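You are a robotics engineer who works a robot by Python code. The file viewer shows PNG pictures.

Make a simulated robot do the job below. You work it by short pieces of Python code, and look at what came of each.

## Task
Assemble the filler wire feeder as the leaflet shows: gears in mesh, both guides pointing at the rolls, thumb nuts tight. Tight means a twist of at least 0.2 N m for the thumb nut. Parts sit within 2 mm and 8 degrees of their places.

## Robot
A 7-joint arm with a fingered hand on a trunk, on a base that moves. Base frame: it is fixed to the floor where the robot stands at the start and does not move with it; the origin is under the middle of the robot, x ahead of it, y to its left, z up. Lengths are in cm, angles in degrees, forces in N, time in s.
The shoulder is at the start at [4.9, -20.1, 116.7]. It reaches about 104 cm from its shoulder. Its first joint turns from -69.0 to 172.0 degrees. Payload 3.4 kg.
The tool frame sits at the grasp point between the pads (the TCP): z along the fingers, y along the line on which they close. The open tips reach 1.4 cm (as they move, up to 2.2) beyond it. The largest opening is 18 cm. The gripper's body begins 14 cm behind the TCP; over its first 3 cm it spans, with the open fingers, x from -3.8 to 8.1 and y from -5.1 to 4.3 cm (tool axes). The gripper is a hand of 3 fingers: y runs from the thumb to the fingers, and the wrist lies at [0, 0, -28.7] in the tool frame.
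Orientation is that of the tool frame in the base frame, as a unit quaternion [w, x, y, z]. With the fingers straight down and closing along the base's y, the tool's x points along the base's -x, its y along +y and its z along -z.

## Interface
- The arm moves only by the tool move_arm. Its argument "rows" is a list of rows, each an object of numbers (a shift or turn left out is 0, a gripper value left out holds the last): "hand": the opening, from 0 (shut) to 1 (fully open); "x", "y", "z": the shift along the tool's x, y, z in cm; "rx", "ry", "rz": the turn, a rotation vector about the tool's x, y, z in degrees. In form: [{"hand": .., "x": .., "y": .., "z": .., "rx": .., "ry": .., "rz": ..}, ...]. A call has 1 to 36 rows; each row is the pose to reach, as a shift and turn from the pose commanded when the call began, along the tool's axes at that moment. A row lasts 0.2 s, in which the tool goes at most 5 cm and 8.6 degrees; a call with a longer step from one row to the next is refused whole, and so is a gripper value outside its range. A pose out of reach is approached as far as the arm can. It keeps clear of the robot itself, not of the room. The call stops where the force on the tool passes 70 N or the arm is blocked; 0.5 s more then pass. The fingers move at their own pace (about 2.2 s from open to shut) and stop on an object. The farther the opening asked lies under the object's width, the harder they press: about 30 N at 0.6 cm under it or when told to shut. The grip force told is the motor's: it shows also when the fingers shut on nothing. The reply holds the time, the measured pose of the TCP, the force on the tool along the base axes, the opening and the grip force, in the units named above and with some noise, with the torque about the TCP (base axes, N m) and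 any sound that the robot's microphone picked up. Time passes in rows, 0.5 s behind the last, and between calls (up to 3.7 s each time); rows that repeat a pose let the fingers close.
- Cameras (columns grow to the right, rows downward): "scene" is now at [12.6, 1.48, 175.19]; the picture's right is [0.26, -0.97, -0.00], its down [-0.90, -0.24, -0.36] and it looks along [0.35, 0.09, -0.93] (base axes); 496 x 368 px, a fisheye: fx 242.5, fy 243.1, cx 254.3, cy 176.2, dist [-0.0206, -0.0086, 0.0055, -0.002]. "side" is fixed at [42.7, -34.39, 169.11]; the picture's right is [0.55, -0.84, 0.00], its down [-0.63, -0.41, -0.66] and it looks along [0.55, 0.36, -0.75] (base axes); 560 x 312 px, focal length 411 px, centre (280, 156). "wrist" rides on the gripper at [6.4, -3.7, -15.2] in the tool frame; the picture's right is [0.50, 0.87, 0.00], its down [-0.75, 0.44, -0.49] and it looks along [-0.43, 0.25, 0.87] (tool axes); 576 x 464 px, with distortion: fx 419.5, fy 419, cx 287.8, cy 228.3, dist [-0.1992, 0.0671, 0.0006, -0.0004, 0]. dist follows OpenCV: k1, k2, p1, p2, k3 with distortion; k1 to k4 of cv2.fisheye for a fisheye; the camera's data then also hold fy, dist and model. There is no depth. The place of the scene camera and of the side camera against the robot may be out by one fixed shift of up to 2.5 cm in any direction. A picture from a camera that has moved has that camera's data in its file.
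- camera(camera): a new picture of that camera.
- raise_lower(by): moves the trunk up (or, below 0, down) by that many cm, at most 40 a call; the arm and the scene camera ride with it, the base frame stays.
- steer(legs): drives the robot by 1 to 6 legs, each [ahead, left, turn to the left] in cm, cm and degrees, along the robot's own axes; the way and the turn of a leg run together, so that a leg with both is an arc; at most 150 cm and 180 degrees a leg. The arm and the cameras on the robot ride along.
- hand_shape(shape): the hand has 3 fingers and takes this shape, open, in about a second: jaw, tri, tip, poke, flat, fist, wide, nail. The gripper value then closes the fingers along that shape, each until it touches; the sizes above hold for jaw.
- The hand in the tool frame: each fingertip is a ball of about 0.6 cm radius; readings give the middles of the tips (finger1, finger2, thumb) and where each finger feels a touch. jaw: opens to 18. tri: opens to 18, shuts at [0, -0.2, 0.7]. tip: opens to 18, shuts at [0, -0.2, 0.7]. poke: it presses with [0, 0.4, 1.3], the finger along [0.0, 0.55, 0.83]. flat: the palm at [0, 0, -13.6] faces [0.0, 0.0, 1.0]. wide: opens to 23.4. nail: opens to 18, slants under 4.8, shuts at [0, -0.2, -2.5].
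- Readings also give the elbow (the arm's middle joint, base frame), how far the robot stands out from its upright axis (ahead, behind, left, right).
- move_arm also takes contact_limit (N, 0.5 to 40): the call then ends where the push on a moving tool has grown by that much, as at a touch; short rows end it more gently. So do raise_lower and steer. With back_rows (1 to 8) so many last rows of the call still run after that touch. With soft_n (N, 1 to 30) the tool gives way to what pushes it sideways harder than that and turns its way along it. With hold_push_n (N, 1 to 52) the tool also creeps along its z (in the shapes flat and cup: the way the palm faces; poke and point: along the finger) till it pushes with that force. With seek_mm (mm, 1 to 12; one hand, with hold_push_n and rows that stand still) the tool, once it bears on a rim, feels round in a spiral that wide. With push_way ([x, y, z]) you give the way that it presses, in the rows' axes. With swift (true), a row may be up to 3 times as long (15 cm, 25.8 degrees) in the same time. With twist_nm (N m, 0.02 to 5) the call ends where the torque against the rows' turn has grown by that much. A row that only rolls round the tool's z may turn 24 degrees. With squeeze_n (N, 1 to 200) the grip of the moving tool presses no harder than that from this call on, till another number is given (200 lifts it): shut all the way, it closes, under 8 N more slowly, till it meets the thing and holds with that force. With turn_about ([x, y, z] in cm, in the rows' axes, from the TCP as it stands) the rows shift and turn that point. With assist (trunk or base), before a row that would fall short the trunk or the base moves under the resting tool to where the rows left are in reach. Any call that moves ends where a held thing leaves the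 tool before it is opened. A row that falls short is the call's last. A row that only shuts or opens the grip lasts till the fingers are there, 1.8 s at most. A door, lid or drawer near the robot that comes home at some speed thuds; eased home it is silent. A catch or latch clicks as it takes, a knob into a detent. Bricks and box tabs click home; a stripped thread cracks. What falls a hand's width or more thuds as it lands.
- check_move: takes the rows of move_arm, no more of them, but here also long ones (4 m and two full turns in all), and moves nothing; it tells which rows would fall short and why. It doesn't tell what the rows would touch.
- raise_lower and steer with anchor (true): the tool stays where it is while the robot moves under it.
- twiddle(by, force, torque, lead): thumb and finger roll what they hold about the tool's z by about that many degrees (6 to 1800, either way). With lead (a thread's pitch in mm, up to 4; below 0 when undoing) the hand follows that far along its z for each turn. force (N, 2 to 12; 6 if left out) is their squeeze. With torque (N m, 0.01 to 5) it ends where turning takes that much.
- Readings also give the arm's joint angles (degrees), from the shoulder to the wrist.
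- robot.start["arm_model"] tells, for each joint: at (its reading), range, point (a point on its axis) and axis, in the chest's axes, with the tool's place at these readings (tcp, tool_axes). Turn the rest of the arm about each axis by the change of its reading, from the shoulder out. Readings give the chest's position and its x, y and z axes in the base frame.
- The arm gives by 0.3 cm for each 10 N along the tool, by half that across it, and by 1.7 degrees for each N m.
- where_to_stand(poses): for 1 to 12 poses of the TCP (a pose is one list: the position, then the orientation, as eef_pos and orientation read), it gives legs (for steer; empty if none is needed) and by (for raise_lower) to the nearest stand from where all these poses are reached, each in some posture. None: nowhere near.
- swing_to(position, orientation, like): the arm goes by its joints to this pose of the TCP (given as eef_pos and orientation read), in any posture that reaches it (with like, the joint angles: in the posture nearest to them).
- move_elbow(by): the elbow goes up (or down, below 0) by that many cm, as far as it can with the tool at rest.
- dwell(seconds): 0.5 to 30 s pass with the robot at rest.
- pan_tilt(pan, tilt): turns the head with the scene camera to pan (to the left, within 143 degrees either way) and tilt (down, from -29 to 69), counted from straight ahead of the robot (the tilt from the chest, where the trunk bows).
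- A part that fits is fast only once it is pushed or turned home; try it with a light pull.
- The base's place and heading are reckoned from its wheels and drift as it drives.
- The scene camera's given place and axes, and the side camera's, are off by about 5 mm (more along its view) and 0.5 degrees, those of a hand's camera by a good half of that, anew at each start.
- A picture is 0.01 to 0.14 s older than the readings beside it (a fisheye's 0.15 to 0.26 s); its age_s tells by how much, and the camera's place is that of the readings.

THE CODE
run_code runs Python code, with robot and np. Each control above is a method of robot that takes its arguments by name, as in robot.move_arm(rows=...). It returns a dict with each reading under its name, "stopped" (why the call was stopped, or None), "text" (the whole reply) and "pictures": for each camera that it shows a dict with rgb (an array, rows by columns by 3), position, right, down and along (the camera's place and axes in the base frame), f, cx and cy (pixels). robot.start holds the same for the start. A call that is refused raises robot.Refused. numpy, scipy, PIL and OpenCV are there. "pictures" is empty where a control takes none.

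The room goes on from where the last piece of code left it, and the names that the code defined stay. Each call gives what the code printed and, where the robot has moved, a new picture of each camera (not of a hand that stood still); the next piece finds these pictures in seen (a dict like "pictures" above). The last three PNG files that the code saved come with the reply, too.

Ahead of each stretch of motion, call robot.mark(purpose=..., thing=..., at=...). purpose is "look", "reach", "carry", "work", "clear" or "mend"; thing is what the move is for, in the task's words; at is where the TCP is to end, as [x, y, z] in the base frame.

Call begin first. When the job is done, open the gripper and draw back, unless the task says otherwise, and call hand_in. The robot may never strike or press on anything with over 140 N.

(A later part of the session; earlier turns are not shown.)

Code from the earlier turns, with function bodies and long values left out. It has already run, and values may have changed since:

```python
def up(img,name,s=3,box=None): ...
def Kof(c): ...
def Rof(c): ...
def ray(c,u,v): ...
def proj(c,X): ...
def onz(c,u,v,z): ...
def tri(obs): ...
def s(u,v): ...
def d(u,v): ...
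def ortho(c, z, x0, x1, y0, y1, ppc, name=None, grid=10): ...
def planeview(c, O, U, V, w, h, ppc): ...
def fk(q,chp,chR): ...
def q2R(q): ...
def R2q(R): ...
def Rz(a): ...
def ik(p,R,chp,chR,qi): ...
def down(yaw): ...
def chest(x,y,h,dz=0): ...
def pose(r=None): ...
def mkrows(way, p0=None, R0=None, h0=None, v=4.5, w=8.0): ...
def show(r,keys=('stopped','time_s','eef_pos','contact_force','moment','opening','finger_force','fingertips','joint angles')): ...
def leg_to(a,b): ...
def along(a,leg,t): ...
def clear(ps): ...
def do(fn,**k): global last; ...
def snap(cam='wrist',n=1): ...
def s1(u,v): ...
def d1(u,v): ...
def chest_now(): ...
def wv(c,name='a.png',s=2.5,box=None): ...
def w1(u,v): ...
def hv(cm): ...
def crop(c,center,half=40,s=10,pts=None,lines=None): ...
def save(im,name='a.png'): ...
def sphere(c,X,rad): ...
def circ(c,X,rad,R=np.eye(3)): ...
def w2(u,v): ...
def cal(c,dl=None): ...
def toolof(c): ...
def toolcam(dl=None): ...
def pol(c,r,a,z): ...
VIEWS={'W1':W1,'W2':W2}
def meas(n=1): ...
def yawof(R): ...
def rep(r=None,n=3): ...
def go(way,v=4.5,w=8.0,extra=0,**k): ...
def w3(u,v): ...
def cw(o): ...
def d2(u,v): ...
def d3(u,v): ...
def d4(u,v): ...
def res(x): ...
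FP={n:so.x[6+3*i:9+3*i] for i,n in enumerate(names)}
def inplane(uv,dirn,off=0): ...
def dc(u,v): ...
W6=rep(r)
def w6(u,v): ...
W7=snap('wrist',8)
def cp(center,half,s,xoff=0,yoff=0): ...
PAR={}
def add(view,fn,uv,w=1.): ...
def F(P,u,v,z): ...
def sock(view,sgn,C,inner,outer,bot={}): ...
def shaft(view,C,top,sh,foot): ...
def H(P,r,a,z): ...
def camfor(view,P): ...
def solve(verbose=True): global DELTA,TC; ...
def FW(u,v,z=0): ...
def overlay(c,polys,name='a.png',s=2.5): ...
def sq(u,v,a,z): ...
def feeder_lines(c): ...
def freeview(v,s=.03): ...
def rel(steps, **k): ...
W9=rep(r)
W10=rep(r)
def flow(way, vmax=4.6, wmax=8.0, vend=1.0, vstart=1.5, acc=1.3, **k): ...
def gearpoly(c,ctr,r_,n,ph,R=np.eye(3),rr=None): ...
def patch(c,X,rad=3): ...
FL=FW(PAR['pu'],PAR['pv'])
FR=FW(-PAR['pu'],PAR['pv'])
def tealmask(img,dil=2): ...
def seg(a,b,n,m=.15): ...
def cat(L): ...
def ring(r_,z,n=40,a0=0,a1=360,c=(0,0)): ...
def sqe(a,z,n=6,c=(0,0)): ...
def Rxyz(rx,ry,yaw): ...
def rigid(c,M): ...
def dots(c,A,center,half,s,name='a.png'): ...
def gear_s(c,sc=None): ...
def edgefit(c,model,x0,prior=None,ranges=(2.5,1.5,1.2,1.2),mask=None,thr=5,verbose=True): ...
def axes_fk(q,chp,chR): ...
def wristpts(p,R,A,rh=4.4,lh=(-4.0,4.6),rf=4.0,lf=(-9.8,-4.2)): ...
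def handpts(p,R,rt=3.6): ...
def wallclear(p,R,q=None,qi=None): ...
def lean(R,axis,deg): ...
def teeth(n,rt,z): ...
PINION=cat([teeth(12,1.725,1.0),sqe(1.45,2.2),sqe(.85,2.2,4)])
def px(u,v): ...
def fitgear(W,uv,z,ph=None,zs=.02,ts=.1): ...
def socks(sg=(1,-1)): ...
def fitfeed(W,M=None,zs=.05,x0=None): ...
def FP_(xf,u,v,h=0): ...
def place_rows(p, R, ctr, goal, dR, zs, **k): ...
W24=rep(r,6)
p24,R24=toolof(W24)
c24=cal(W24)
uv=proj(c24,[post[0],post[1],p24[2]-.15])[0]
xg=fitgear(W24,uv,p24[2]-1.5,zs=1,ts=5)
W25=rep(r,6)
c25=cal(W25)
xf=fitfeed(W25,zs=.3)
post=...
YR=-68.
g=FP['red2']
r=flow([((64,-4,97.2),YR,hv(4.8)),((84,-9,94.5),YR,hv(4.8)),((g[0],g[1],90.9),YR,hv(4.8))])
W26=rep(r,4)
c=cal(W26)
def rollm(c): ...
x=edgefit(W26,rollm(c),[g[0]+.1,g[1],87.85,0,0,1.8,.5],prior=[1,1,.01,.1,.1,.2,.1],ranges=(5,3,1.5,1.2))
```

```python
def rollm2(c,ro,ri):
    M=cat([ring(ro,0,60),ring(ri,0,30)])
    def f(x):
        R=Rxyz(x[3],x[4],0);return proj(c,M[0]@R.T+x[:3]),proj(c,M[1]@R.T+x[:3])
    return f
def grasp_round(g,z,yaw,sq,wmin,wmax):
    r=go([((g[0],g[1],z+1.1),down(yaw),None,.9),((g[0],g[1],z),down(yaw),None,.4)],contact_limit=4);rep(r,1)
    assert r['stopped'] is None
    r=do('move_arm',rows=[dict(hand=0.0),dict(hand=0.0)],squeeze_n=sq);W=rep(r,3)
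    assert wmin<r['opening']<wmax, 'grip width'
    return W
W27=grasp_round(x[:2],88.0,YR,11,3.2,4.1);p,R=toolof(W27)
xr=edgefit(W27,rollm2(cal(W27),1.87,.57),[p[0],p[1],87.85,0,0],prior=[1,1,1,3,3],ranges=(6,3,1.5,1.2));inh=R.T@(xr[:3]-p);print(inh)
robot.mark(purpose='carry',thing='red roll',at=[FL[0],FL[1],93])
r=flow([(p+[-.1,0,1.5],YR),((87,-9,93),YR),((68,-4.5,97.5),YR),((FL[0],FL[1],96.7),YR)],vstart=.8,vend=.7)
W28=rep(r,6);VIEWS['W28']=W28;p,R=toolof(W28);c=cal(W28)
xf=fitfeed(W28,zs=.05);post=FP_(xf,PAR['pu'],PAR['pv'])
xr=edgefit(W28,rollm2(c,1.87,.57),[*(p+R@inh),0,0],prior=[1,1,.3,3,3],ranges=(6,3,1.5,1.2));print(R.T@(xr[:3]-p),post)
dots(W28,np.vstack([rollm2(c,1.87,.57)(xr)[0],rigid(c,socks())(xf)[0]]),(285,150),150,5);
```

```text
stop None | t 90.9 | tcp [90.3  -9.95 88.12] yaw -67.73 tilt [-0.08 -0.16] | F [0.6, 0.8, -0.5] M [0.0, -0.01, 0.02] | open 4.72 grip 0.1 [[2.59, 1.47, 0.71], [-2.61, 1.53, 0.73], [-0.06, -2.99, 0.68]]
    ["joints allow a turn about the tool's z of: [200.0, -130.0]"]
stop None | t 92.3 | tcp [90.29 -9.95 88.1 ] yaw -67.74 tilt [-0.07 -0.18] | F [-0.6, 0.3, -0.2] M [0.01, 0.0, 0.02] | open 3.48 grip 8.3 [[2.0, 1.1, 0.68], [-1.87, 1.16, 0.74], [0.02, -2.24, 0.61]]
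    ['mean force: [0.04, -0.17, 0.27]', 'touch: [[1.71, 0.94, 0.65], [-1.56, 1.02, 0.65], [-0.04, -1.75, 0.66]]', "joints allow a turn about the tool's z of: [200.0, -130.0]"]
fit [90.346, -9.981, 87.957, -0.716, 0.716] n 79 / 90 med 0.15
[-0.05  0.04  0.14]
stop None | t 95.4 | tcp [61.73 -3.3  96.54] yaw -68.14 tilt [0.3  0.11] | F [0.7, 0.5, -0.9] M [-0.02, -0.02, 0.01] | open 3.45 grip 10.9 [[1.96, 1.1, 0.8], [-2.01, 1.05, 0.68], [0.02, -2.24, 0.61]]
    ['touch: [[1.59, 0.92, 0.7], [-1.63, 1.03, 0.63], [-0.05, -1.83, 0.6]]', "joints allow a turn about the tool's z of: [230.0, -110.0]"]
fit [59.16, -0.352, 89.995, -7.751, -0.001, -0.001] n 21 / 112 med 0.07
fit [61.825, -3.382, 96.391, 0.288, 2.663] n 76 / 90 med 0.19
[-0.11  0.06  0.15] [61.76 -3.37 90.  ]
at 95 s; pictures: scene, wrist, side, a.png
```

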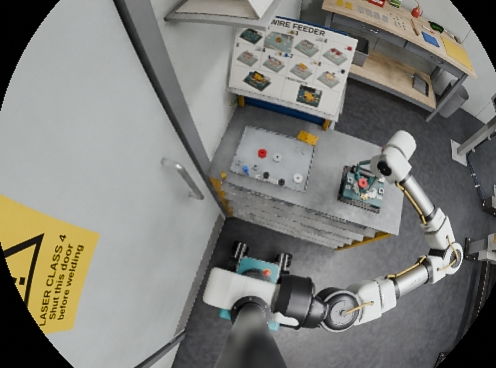

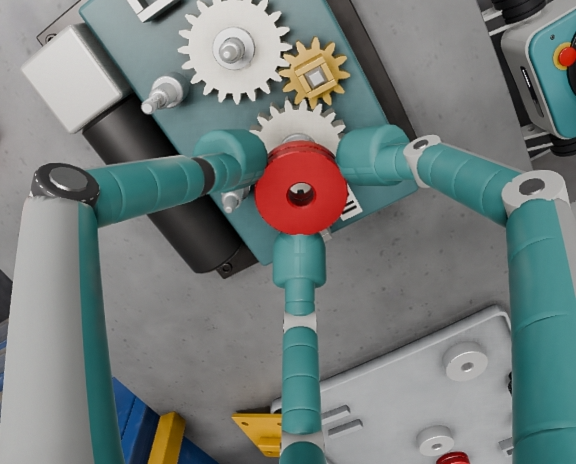

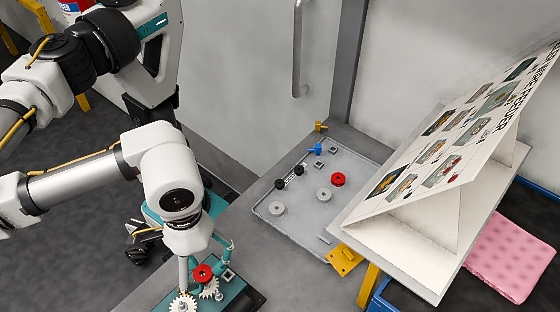

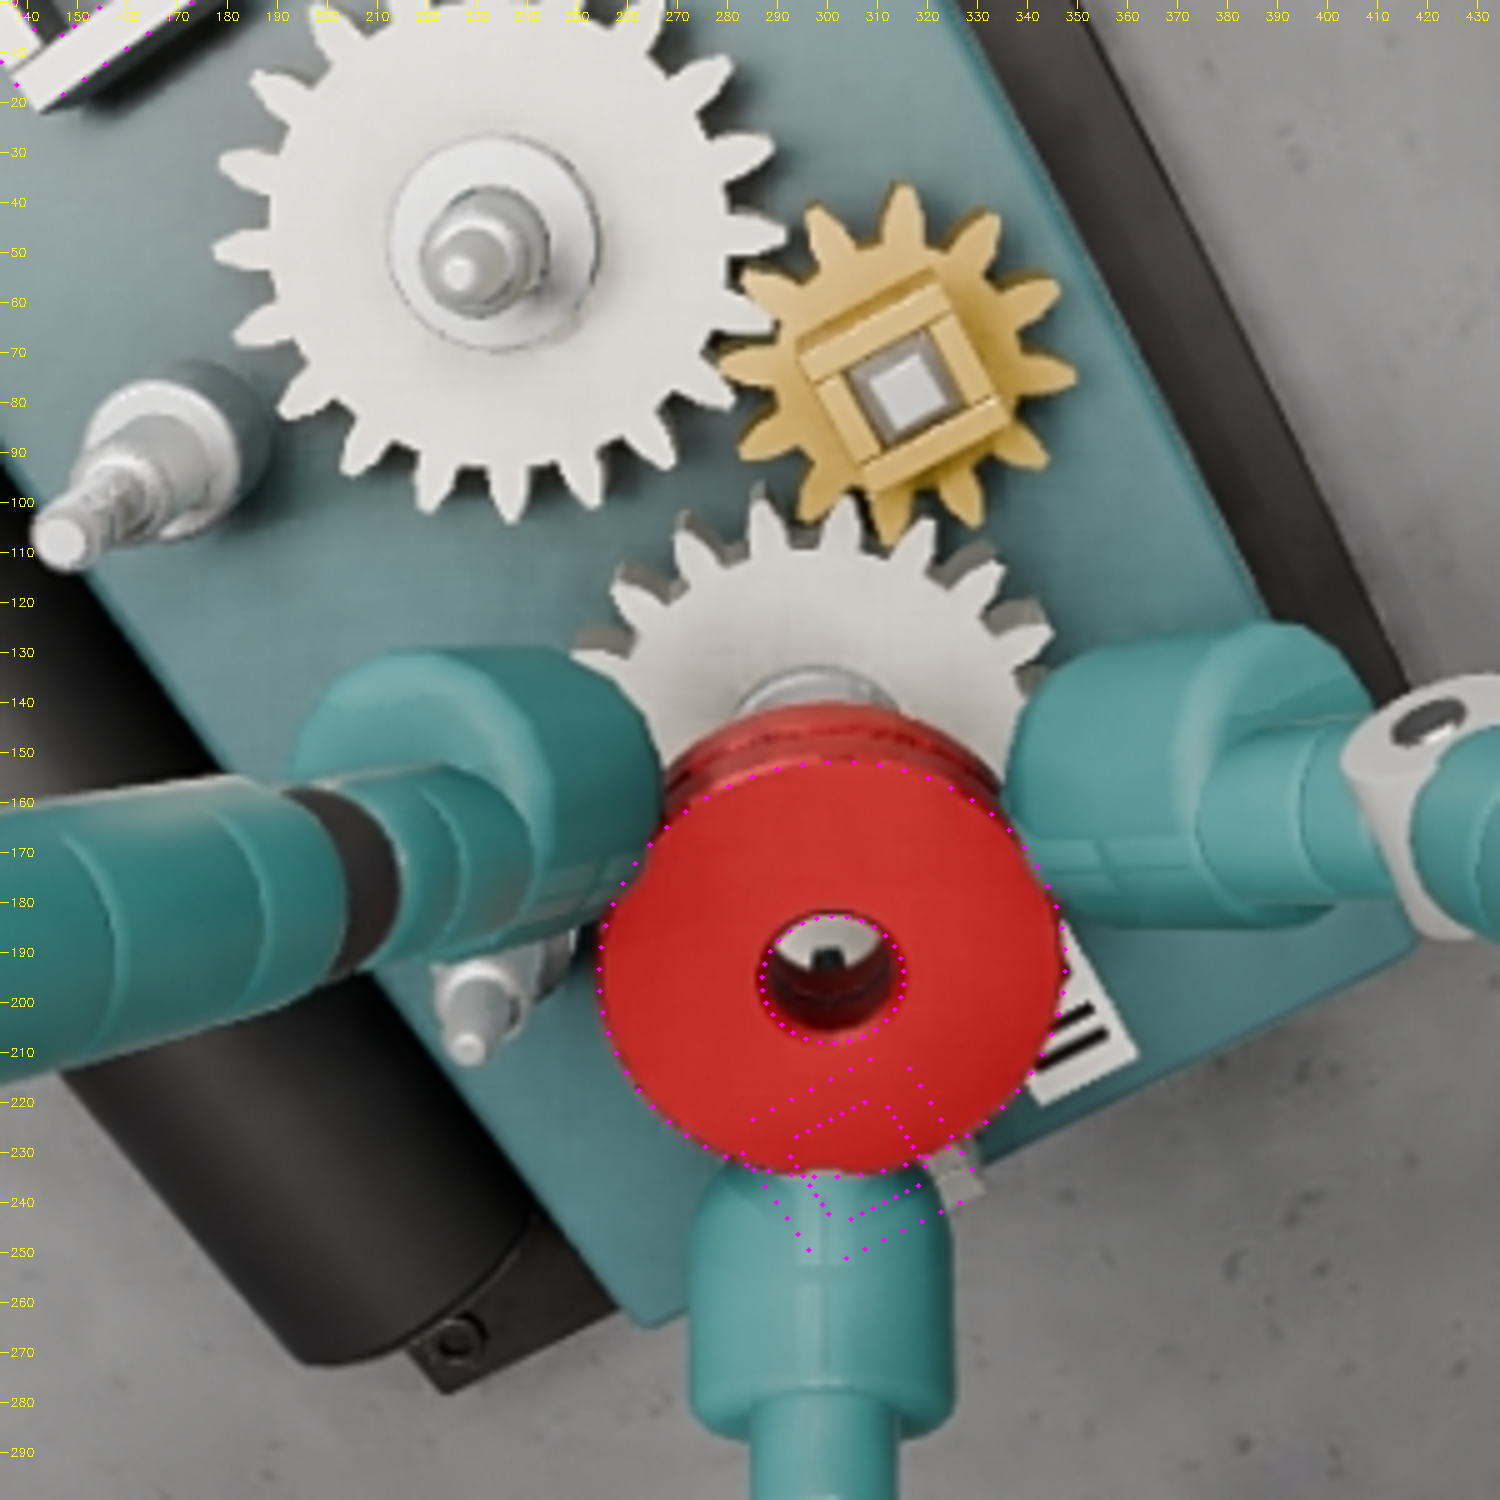

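```python
def fitpin(W):
    c=cal(W);best=None
    for a in np.arange(-20,6,4.):
        x=edgefit(W,rigid(c,PINION),[59.14,-.37,90.0,a,0,0],prior=[1,1,.02,10,.05,.05],ranges=(4,2.5,1.5,1.2),verbose=False)
        sc=np.sum(np.abs(np.nan_to_num(edgefit.e,nan=9))<.4)
        if best is None or sc>best[0]: best=(sc,x)
    print('pinion',best[0],best[1].round(3).tolist());x=best[1].copy();x[3]=-7.85;return x
xq=fitpin(W28);post=FP_(xq,PAR['pu'],PAR['pv']);print(post,xr[:3])
def slide_on(p,R,ctr,post,ztop_seat,lim=8):
    z=ctr[2]
    r=place_rows(p,R,ctr,post,np.eye(3),[(z-.2,.25),(z-1.0,.35),(ztop_seat+.6,.48),(ztop_seat-.25,.25)],contact_limit=lim)
    return r
r=slide_on(p,R,xr[:3],post,90.0+1.4+1.4)
W29=rep(r,3);p,R=toolof(W29);print('roll top',(p+R@inh)[2]);wv(W29)
```

```text
pinion 145 [59.149, -0.363, 90.003, -9.316, -0.001, -0.01]
[61.74 -3.38 90.  ] [61.82 -3.38 96.39]
stop stopped in row 10: the force on the tool changed by as much as was asked; the commanded pose now lies on the row's line, as far along as the tool got | t 97.9 | tcp [61.69 -3.44 94.  ] yaw -68.27 tilt [0.23 0.15] | F [0.0, 2.8, -1.7] M [0.04, -0.01, 0.01] | open 3.38 grip 10.7 [[2.01, 1.11, 0.65], [-1.95, 1.06, 0.7], [0.03, -2.19, 0.7]]
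    ['touch: [[1.79, 0.94, 0.63], [-1.52, 0.94, 0.68], [-0.06, -1.79, 0.67]]', "joints allow a turn about the tool's z of: [230.0, -110.0]", "stopped in row 10: the force on the tool changed by as much as was asked; the commanded pose now lies on the row's line, as far along as the tool got"]
roll top 93.86160899157588
at 98 s; pictures: scene, wrist, side, a.png
```

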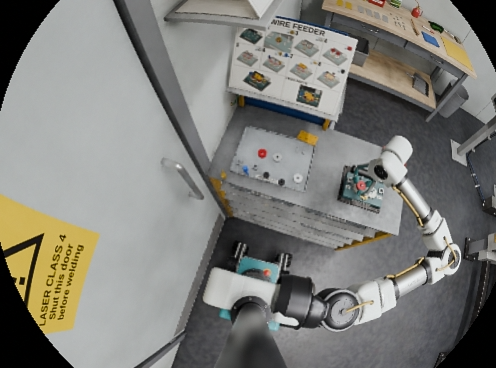

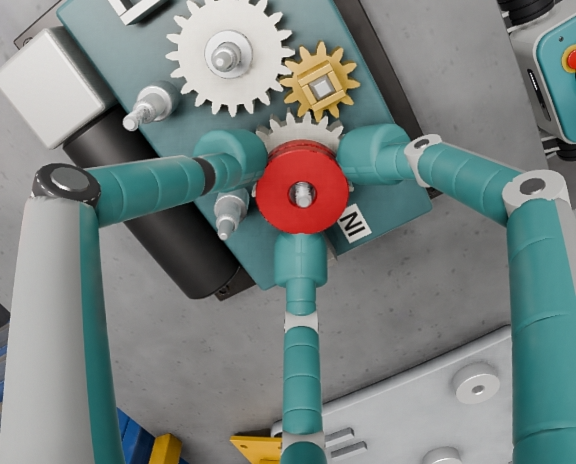

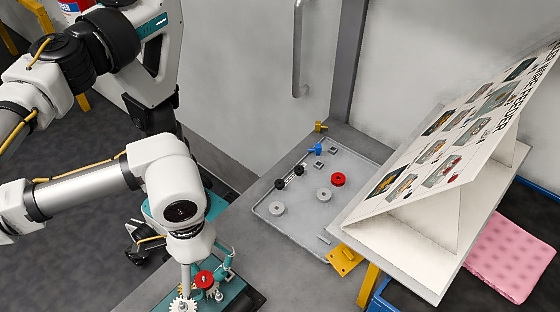

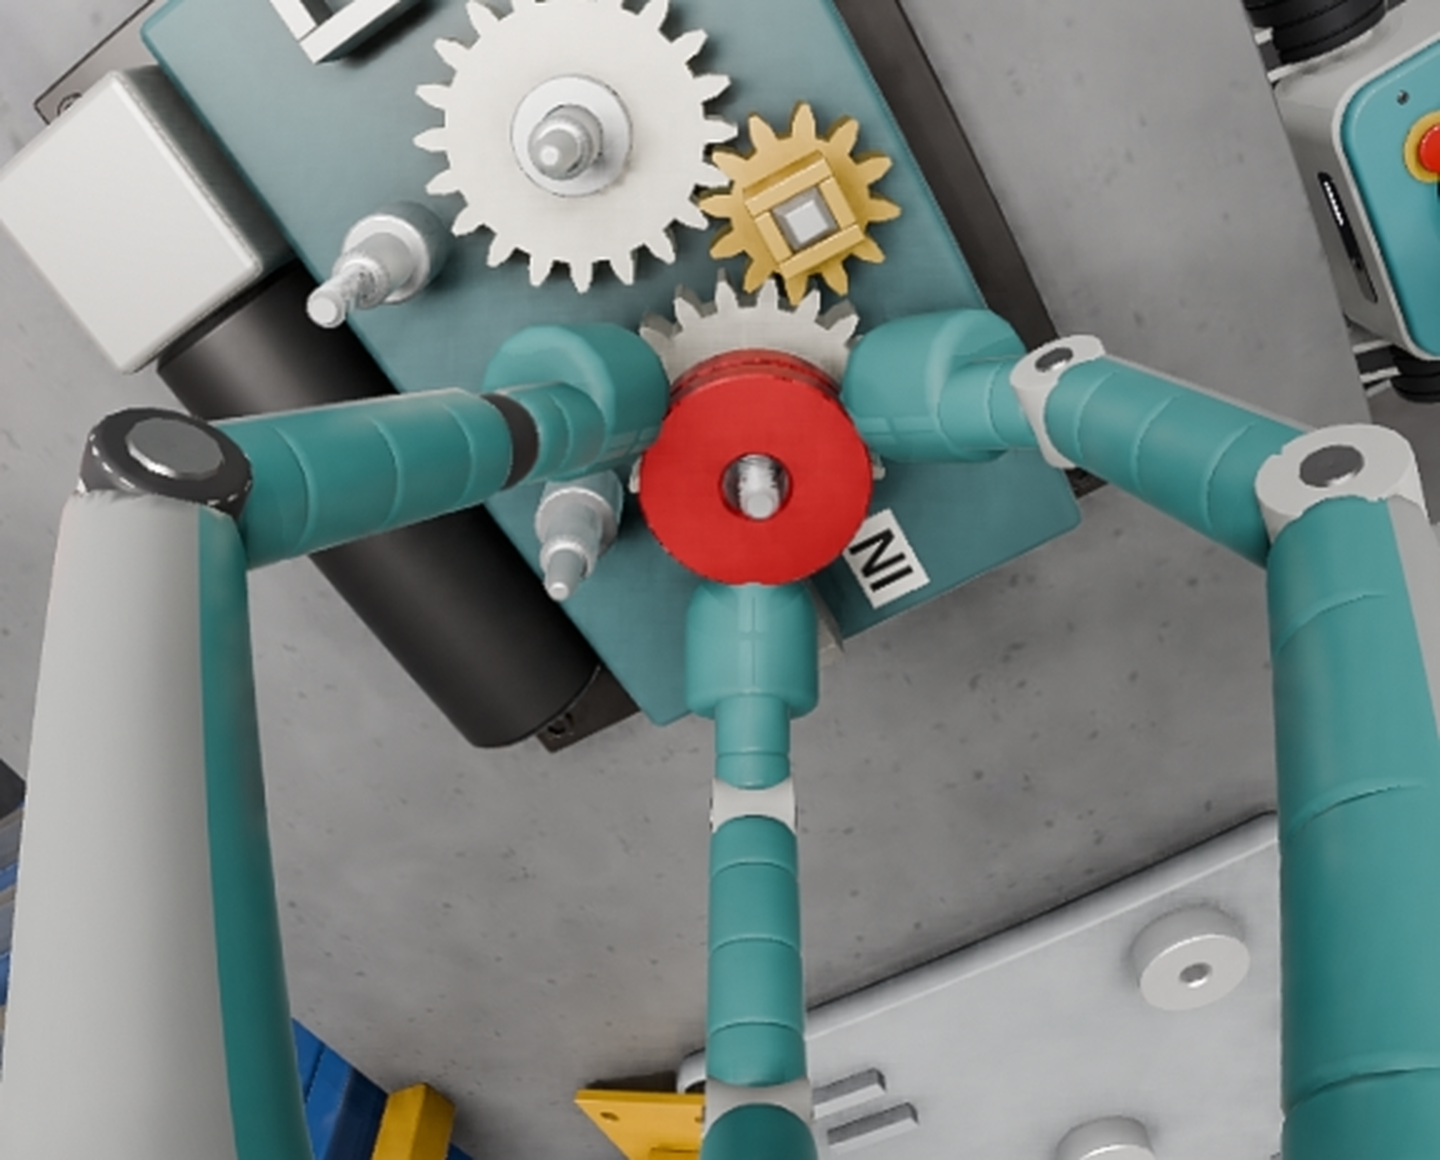

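```python
r=rel([(0.02,.07,-.25,0,None,.25),(0.02,.07,-1.3,0,None,.22)],contact_limit=8)
W30=rep(r,3);p,R=toolof(W30);print('roll top',(p+R@inh)[2])
def release(op,up_=4.3,dxy=(0,0)):
    return rel([(0,0,0,0,hv(op),1),(dxy[0],dxy[1],.8,0,hv(op),.8),(dxy[0],dxy[1],up_,0,hv(op),1.8)])
if (p+R@inh)[2]<93.0:
    robot.mark(purpose='clear',thing='red roll',at=[FL[0],FL[1],97])
    r=release(4.8,4.0);W31=rep(r,4);VIEWS['W31']=W31;c=cal(W31)
    xq=fitpin(W31);post=FP_(xq,PAR['pu'],PAR['pv'])
    xr=edgefit(W31,rollm2(c,1.87,.57),[post[0],post[1],92.8,0,0],prior=[.03,.03,1,3,3],ranges=(5,3,1.5,1.2));print(xr[:3]-post)
    wv(W31)
```

```text
stop None | t 99.6 | tcp [61.68 -3.45 92.96] yaw -68.22 tilt [ 0.21 -0.07] | F [2.1, 3.0, 1.8] M [0.04, -0.01, -0.01] | open 3.38 grip 10.7 [[1.92, 1.24, 0.7], [-1.95, 1.06, 0.7], [0.03, -2.19, 0.7]]
    ['touch: [[1.65, 0.86, 0.66], [-1.63, 1.02, 0.72], [-0.09, -1.78, 0.69]]', "joints allow a turn about the tool's z of: [230.0, -110.0]"]
roll top 92.8171283245915
stop None | t 102.1 | tcp [61.55 -3.3  96.76] yaw -68.22 tilt [0.32 0.01] | F [-0.3, 0.0, 0.3] M [0.0, 0.03, 0.03] | open 4.81 grip 0.2 [[2.61, 1.52, 0.73], [-2.59, 1.52, 0.58], [-0.04, -3.02, 0.74]]
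    ["joints allow a turn about the tool's z of: [230.0, -110.0]"]
pinion 146 [59.125, -0.411, 90.01, -9.299, -0.006, -0.009]
fit [61.704, -3.447, 92.953, 2.885, 1.064] n 86 / 90 med 0.24
[-0.01 -0.02  2.94]
at 102 s; pictures: scene, wrist, side, a.png
```

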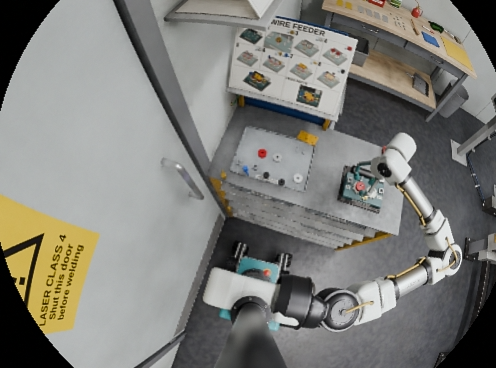

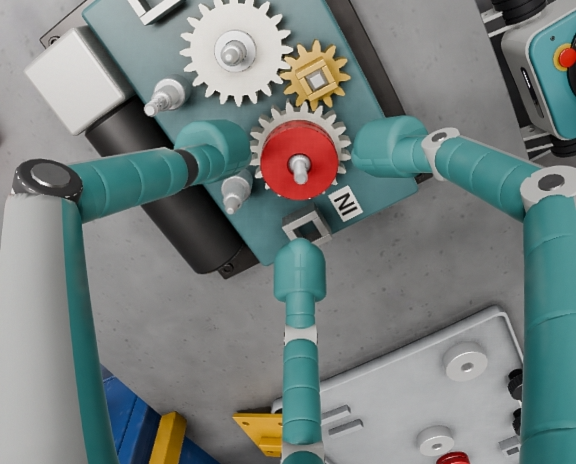

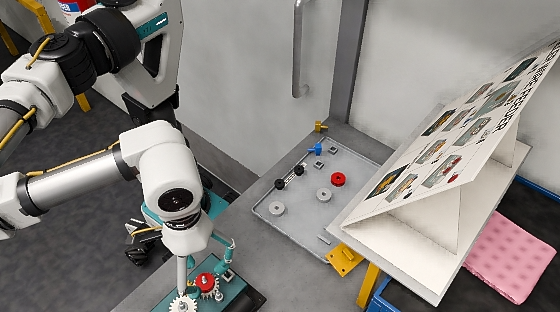

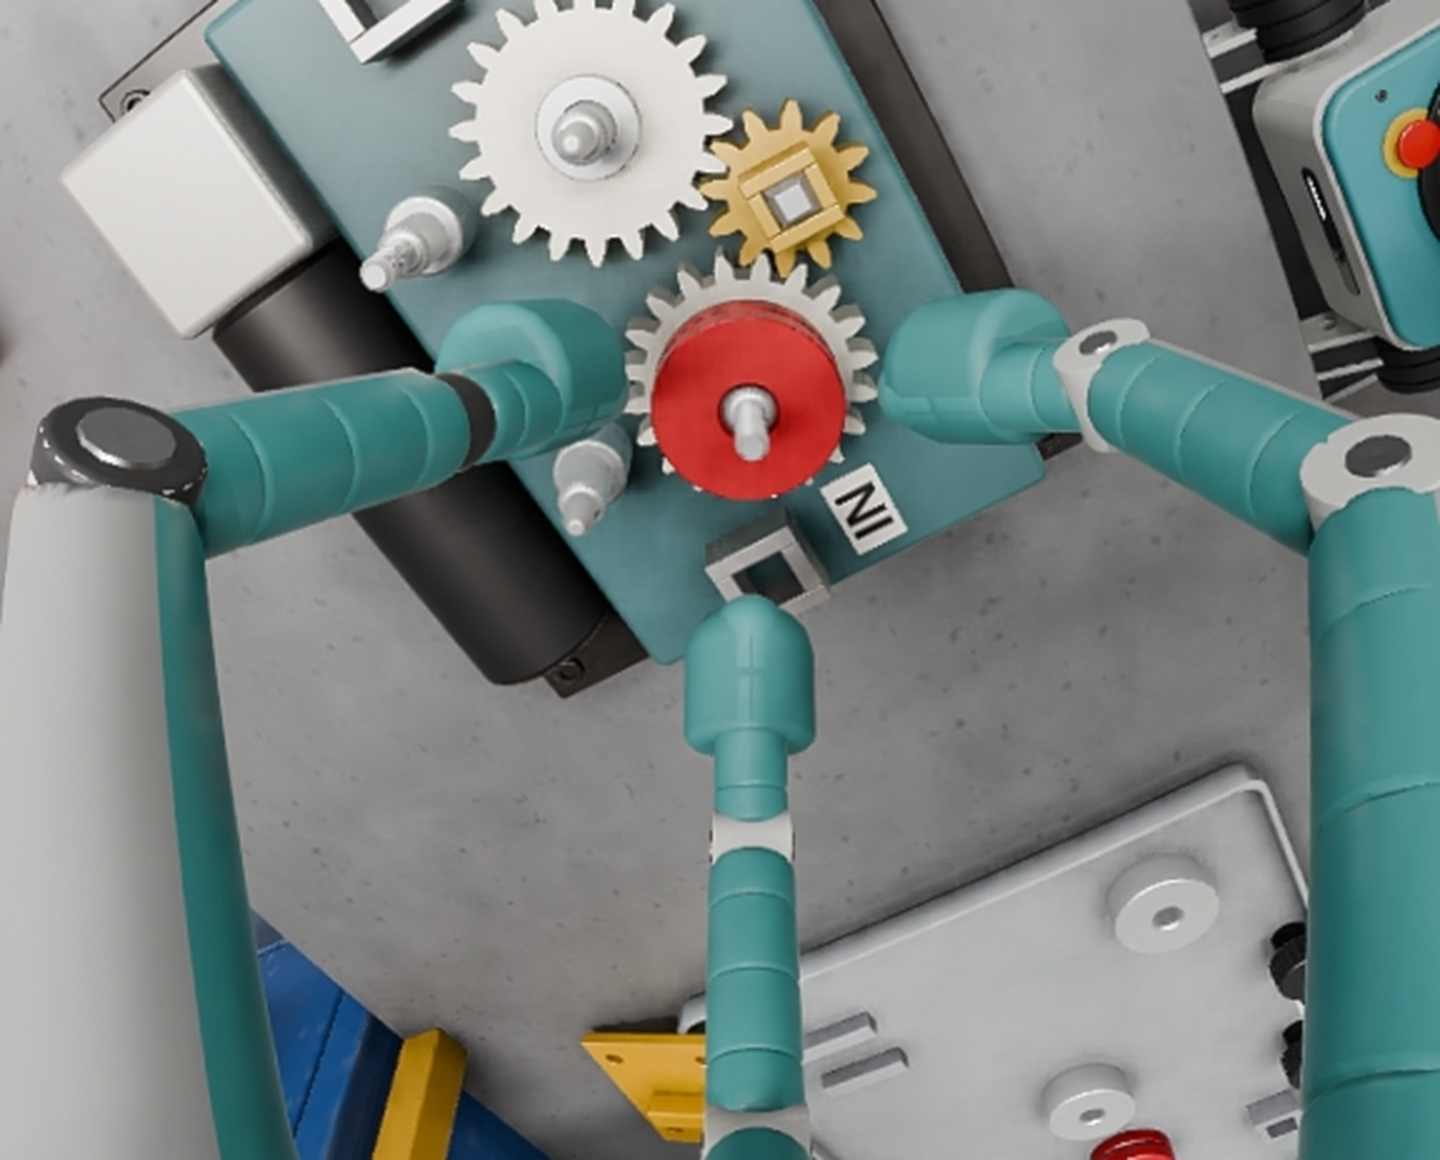

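```python
def postlines(W,xf,u,v,items): return [circ(cal(W),FP_(xf,u,v,h),r_) for r_,h in items]
xf10=fitfeed(W10);xf9=fitfeed(W9)
it=[(.45,0),(.45,2.7),(.36,2.9),(.25,2.9)]
a=crop(W10,(340,215),32,9,lines=postlines(W10,xf10,PAR['pu'],PAR['pv'],it))
b=crop(W10,(217,250),32,9,lines=postlines(W10,xf10,-PAR['pu'],PAR['rv'],[(.75,0),(.75,1.4),(.45,2.7),(.36,2.9)]))
cc=crop(W31,(300,167),32,9)
save(np.hstack([a,b,cc]))
```

```text
fit [59.021, -0.399, 89.976, -7.776, -0.001, -0.002] n 82 / 112 med 0.06
fit [59.024, -0.281, 89.981, -7.733, -0.002, -0.001] n 90 / 112 med 0.07
at 102 s; pictures: a.png
```

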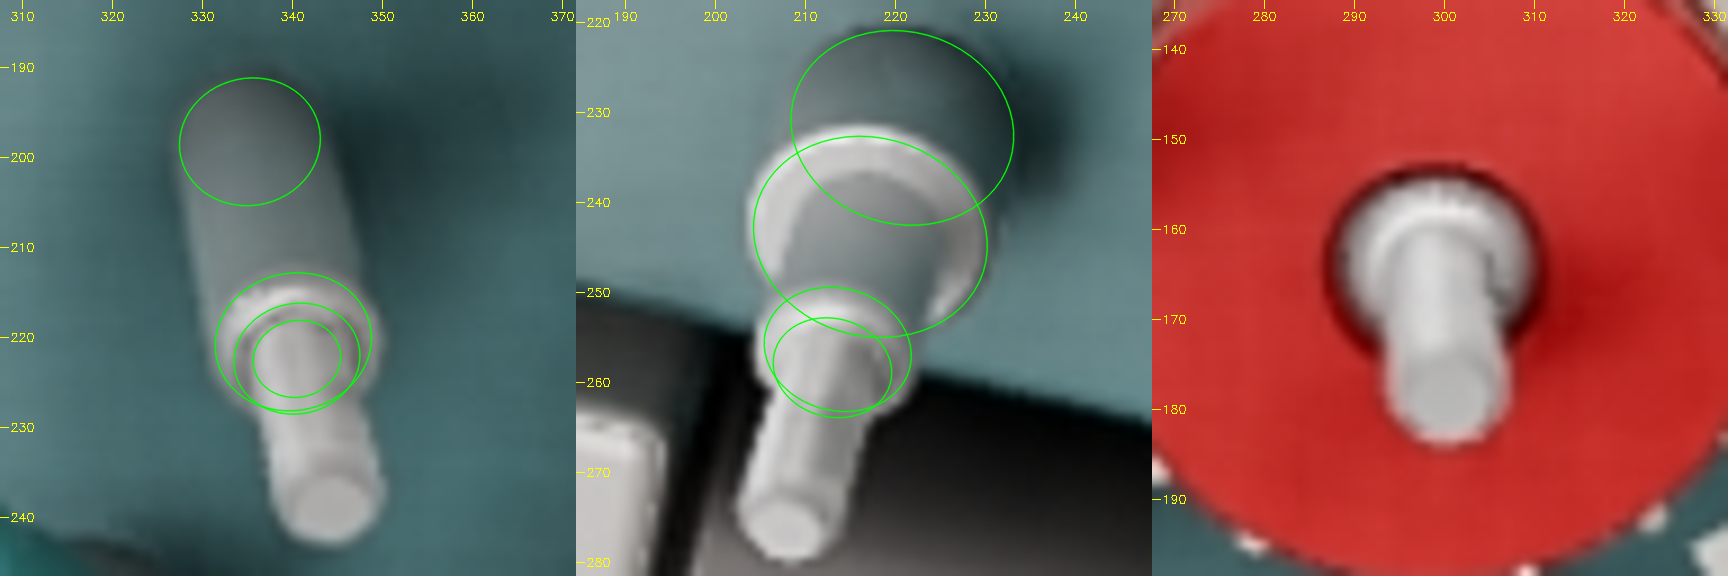

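```python
g=FP['red1'];robot.mark(purpose='reach',thing='red roll',at=[g[0],g[1],88.0])
r=flow([((69,-5,97.2),YR),((96,-11,94.5),YR),((g[0],g[1],90.9),YR)])
W32=rep(r,4); VIEWS['W32']=W32; c=cal(W32)
x=edgefit(W32,rollm2(c,1.87,.57),[g[0]+.1,g[1],87.85,0,0],prior=[1,1,.01,.1,.1],ranges=(6,3,1.5,1.2))
good=np.sum(np.abs(np.nan_to_num(edgefit.e,nan=9))<.6);print(good)
assert good>55
W33=grasp_round(x[:2],87.95,YR,11,3.2,4.1);p,R=toolof(W33)
xr=edgefit(W33,rollm2(cal(W33),1.87,.57),[p[0],p[1],87.85,0,0],prior=[1,1,.05,.5,.5],ranges=(6,3,1.5,1.2));inh=R.T@(xr[:3]-p);print(inh)
robot.mark(purpose='carry',thing='red roll',at=[FR[0],FR[1],93])
r=flow([(p+[-.1,0,1.5],YR),((99.5,-11.5,93),YR),((66,-4.5,97.7),YR),((59,-3.1,97.4),YR),((FR[0]+.1,FR[1],96.2),YR)],vstart=.8,vend=.7)
W34=rep(r,6);VIEWS['W34']=W34;p,R=toolof(W34);c=cal(W34)
xf=fitfeed(W34,zs=.05);post=FP_(xf,-PAR['pu'],PAR['pv'])
xr=edgefit(W34,rollm2(c,1.87,.57),[*(p+R@inh),0,0],prior=[1,1,.05,1,1],ranges=(6,3,1.5,1.2));print(R.T@(xr[:3]-p),post)
dots(W34,np.vstack([rollm2(c,1.87,.57)(xr)[0],rigid(c,socks())(xf)[0]]),(285,180),150,5);
```

```text
stop None | t 105.4 | tcp [103.27 -12.33  90.69] yaw -67.81 tilt [ 0.13 -0.01] | F [0.3, 0.5, 0.3] M [0.0, 0.02, 0.01] | open 4.81 grip 0.2 [[2.61, 1.52, 0.73], [-2.59, 1.52, 0.58], [-0.04, -3.02, 0.74]]
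    ["joints allow a turn about the tool's z of: [200.0, -140.0]"]
fit [103.313, -12.387, 87.853, -0.019, -0.02] n 86 / 90 med 0.18
74
stop None | t 107.1 | tcp [103.2  -12.4   88.09] yaw -68.13 tilt [-0.13  0.03] | F [0.4, -0.7, 0.1] M [0.0, -0.02, -0.01] | open 4.81 grip 0.0 [[2.61, 1.52, 0.73], [-2.59, 1.52, 0.58], [-0.04, -3.02, 0.74]]
    ["joints allow a turn about the tool's z of: [210.0, -140.0]"]
stop None | t 108.4 | tcp [103.19 -12.41  88.07] yaw -68.14 tilt [-0.13  0.01] | F [1.4, 0.4, 0.4] M [-0.04, 0.01, -0.02] | open 3.53 grip 8.3 [[1.99, 1.21, 0.74], [-1.96, 1.13, 0.75], [-0.01, -2.19, 0.68]]
    ['mean force: [-0.18, 0.27, 0.25]', 'touch: [[1.71, 0.99, 0.63], [-1.63, 0.93, 0.72], [-0.17, -1.77, 0.71]]', "joints allow a turn about the tool's z of: [210.0, -140.0]"]
fit [103.247, -12.429, 87.852, -0.186, -0.061] n 81 / 90 med 0.18
[-0.04  0.05  0.21]
stop None | t 112.4 | tcp [55.75 -2.78 96.31] yaw -68.19 tilt [-0.27 -0.01] | F [-0.2, -0.4, -1.4] M [0.02, -0.01, 0.04] | open 3.49 grip 11.2 [[1.99, 1.21, 0.74], [-1.96, 1.21, 0.75], [-0.01, -2.08, 0.61]]
    ['touch: [[1.76, 0.89, 0.59], [-1.69, 0.99, 0.76], [-0.09, -1.83, 0.65]]', "joints allow a turn about the tool's z of: [240.0, -100.0]"]
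fit [59.052, -0.369, 90.014, -7.862, -0.004, 0.002] n 112 / 112 med 0.07
fit [55.894, -2.809, 96.055, 0.46, 1.241] n 72 / 90 med 0.29
[-0.08  0.12  0.26] [55.74 -2.57 90.01]
at 112 s; pictures: scene, wrist, side, a.png
```

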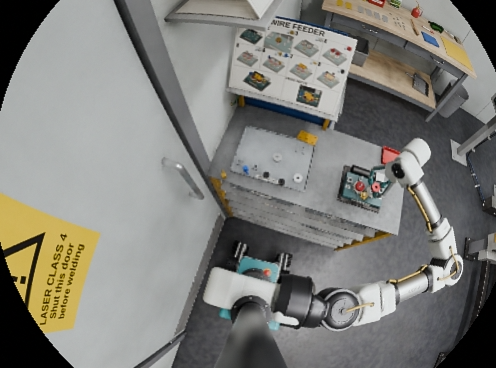

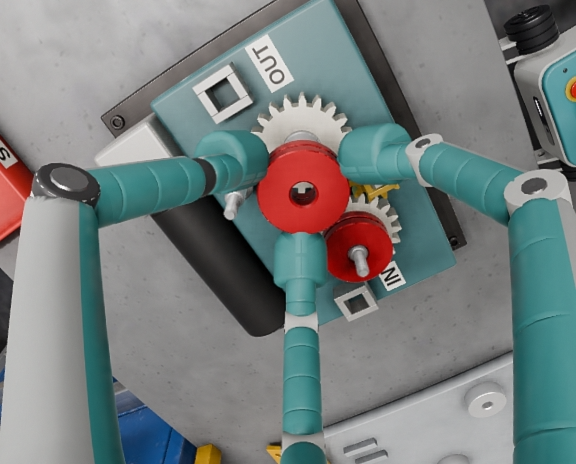

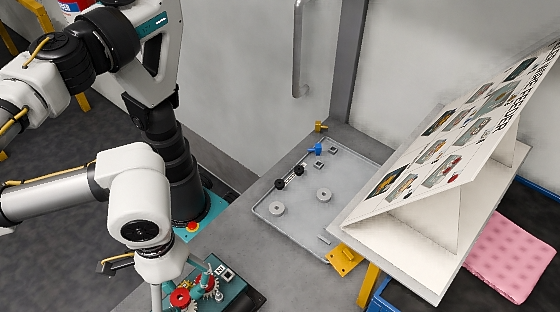

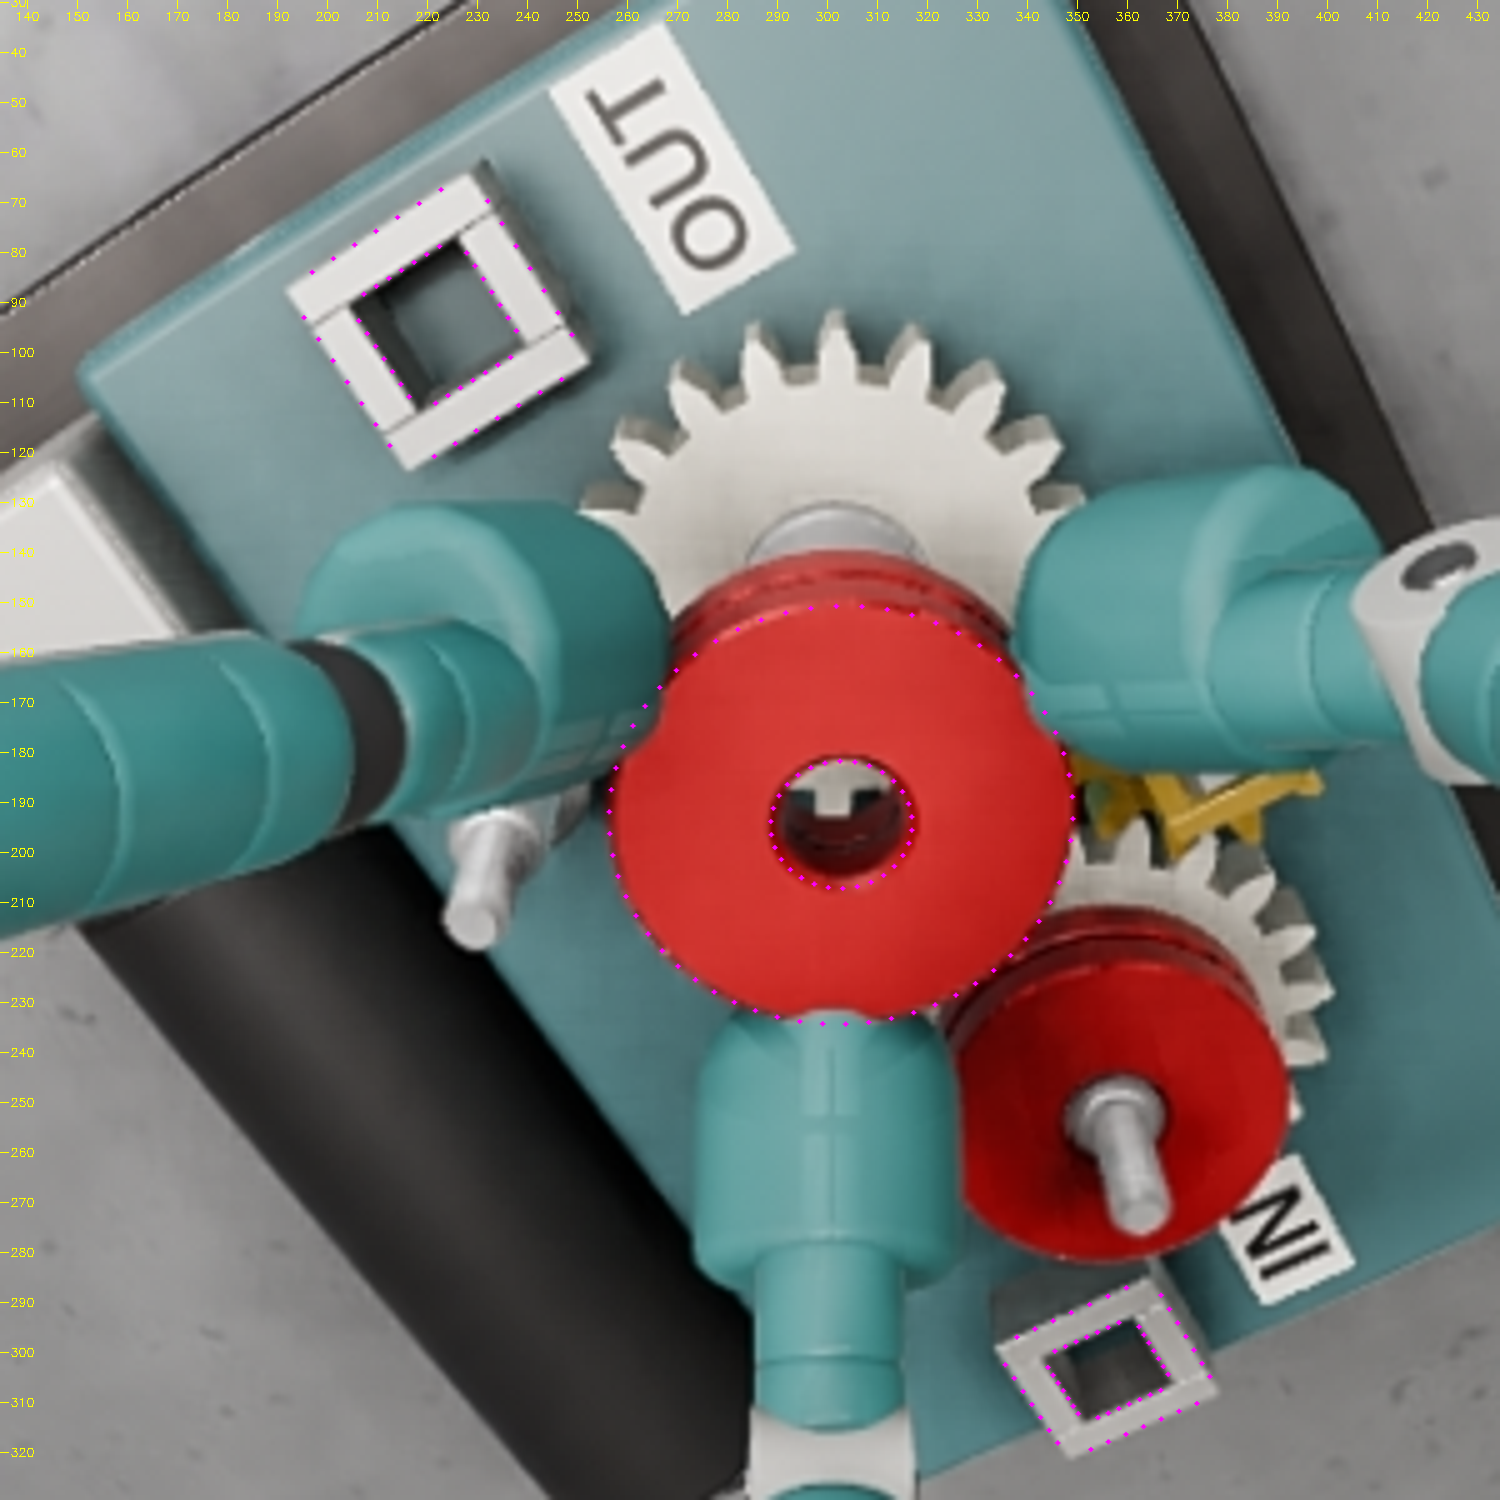

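```python
def slide_on(p,R,ctr,post,seat,lim=13):
    z=ctr[2]
    return place_rows(p,R,ctr,post,np.eye(3),[(z-.3,.25),(seat+1.75,.45),(seat+1.2,.2),(seat+.3,.4),(seat-.3,.2)],contact_limit=lim)
inh=R.T@(xr[:3]-p)
r=slide_on(p,R,xr[:3],post,92.8)
W35=rep(r,3);p,R=toolof(W35);zt=(p+R@inh)[2];print('roll top',zt)
if zt<93.0:
    robot.mark(purpose='clear',thing='red roll',at=[FR[0],FR[1],97])
    r=release(4.8,4.0);W36=rep(r,4);VIEWS['W36']=W36;c=cal(W36)
    xf=fitfeed(W36)
    for s_ in(1,-1):
        post=FP_(xf,s_*PAR['pu'],PAR['pv'])
        xr=edgefit(W36,rollm2(c,1.87,.57),[post[0],post[1],92.85,0,0],prior=[.02,.02,1,.2,.2],ranges=(4,3,1.5,1.2));print(xr[:3]-post)
    wv(W36)
```

```text
stop None | t 115.6 | tcp [55.79 -2.56 93.03] yaw -68.21 tilt [-0.18 -0.08] | F [0.3, -0.2, 3.4] M [0.06, -0.03, -0.02] | open 3.45 grip 10.9 [[1.89, 0.99, 0.66], [-1.9, 1.21, 0.66], [-0.01, -2.08, 0.61]]
    ['touch: [[1.7, 0.83, 0.71], [-1.51, 0.94, 0.69], [-0.03, -1.9, 0.63]]', "joints allow a turn about the tool's z of: [240.0, -100.0]"]
roll top 92.76982629825481
stop None | t 118.2 | tcp [55.6  -2.29 96.73] yaw -68.18 tilt [-0.24 -0.1 ] | F [0.6, 0.0, 0.2] M [0.02, 0.02, 0.0] | open 4.78 grip 0.1 [[2.6, 1.47, 0.65], [-2.58, 1.51, 0.72], [-0.01, -3.04, 0.74]]
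    ["joints allow a turn about the tool's z of: [240.0, -100.0]"]
fit [59.062, -0.208, 90.084, -7.825, -0.011, -0.008] n 110 / 112 med 0.06
fit [61.642, -3.239, 92.816, -0.047, -0.089] n 78 / 90 med 0.19
[-0.01 -0.01  2.73]
fit [55.714, -2.418, 92.923, -0.014, 0.014] n 84 / 90 med 0.29
[-0.03 -0.    2.84]
at 118 s; pictures: scene, wrist, side, a.png
```

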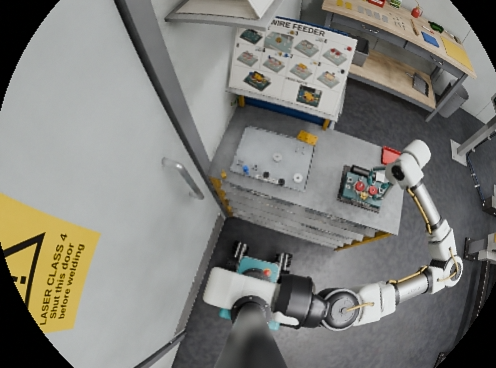

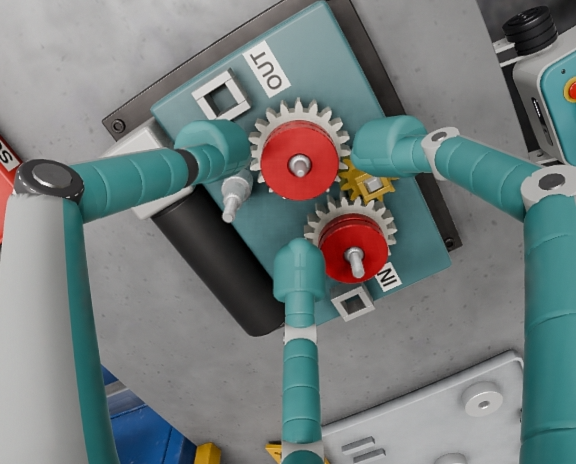

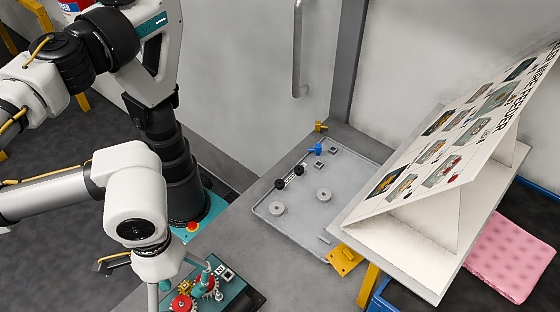

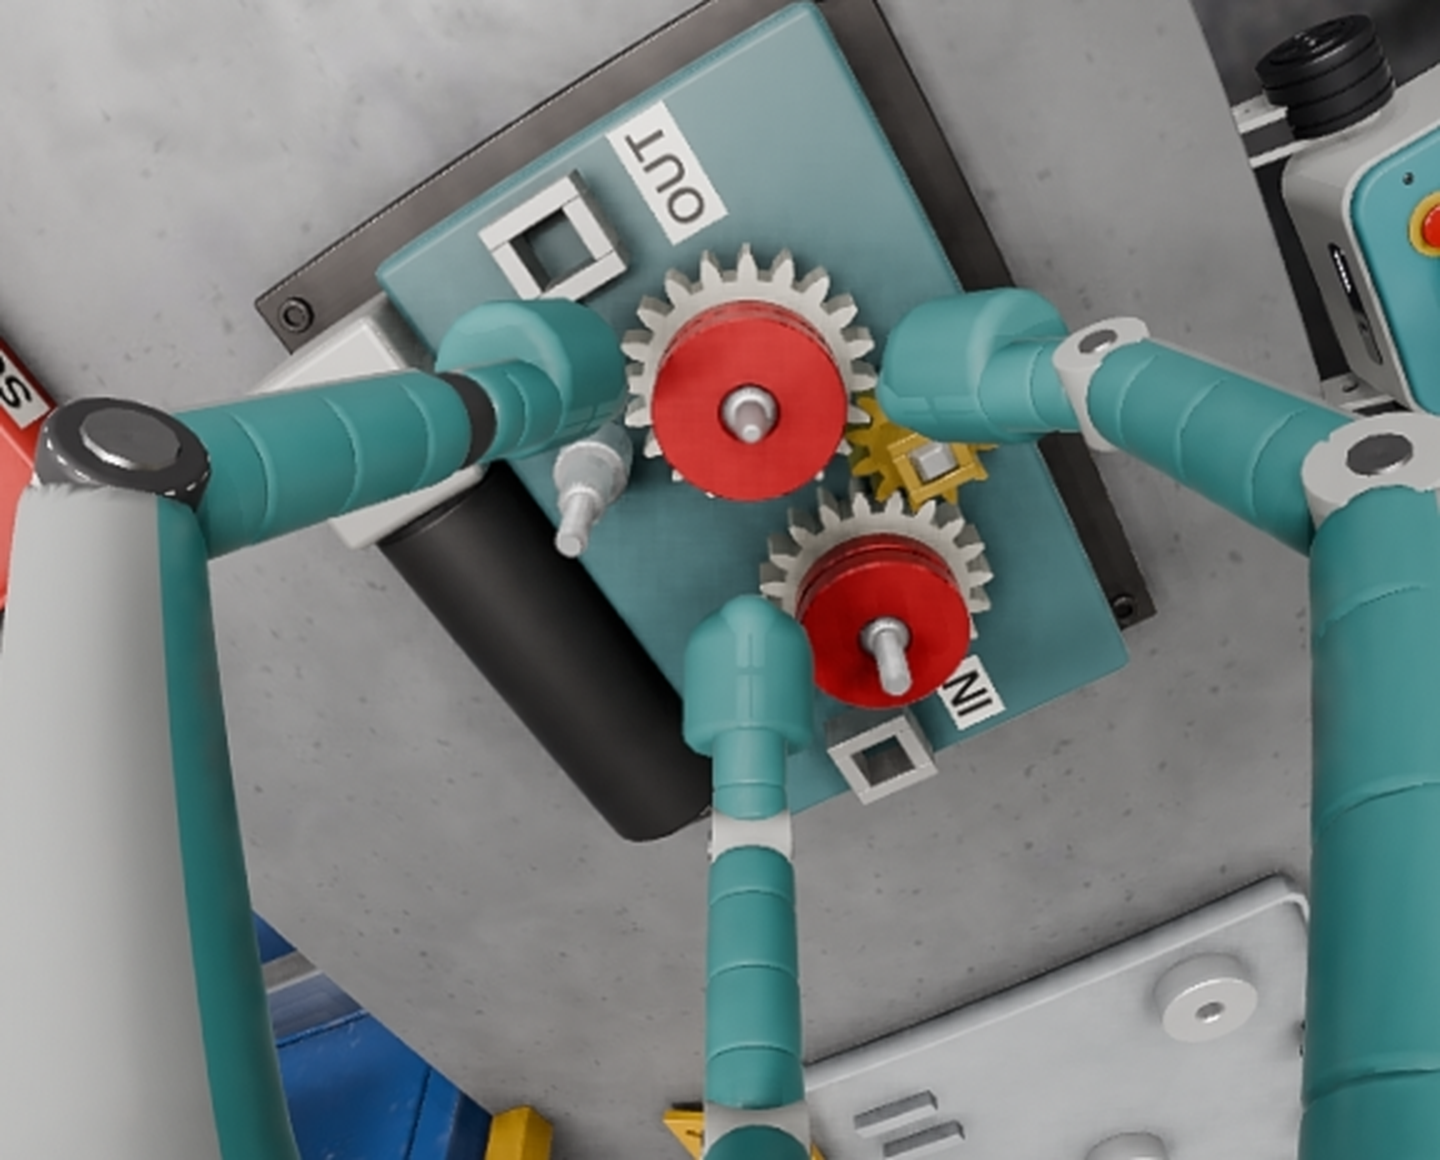

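```python
def tofeed(X): return Rz(-PAR['fa'])@(X-np.array([PAR['fx'],PAR['fy'],PAR['z0']]))
for a,b,cc in [((360,287),(488,657),(312,250)),((344,410),(468,778),(183,338)),((208,242),(319,624),(190,76)),((196,372),(312,741),(62,178))]:
    X,e=tri([(cal(W6),*px(*a)),(cal(W10),*px(*b)),(cal(W31),*px(*cc))]);print(tofeed(X),e)
# motor silhouette: rear edge in two views
for W,uv in ((W10,(650,797)),(W6,(440,415)),(W7,(600,700))):
    c=cal(W);dd=Rz(-PAR['fa'])@ray(c,*px(*uv));o=tofeed(c['position']);print(o,dd)
```

```text
[-4.12 -9.1   0.33] [2.9, 2.3, 3.8]
[ -4.06 -12.41   1.03] [0.6, 0.6, 1.2]
[-8.23 -8.86  0.74] [0.7, 2.2, 3.4]
[ -8.2  -12.38   1.01] [0.2, 1.3, 1.9]
[-2.1   6.55 21.74] [ 0.1  -0.66 -0.75]
[ 3.03 -0.6  26.26] [-0.16 -0.4  -0.9 ]
[-1.01  4.58 22.81] [ 0.05 -0.6  -0.8 ]
at 118 s; pictures: none, as the robot has not moved
```

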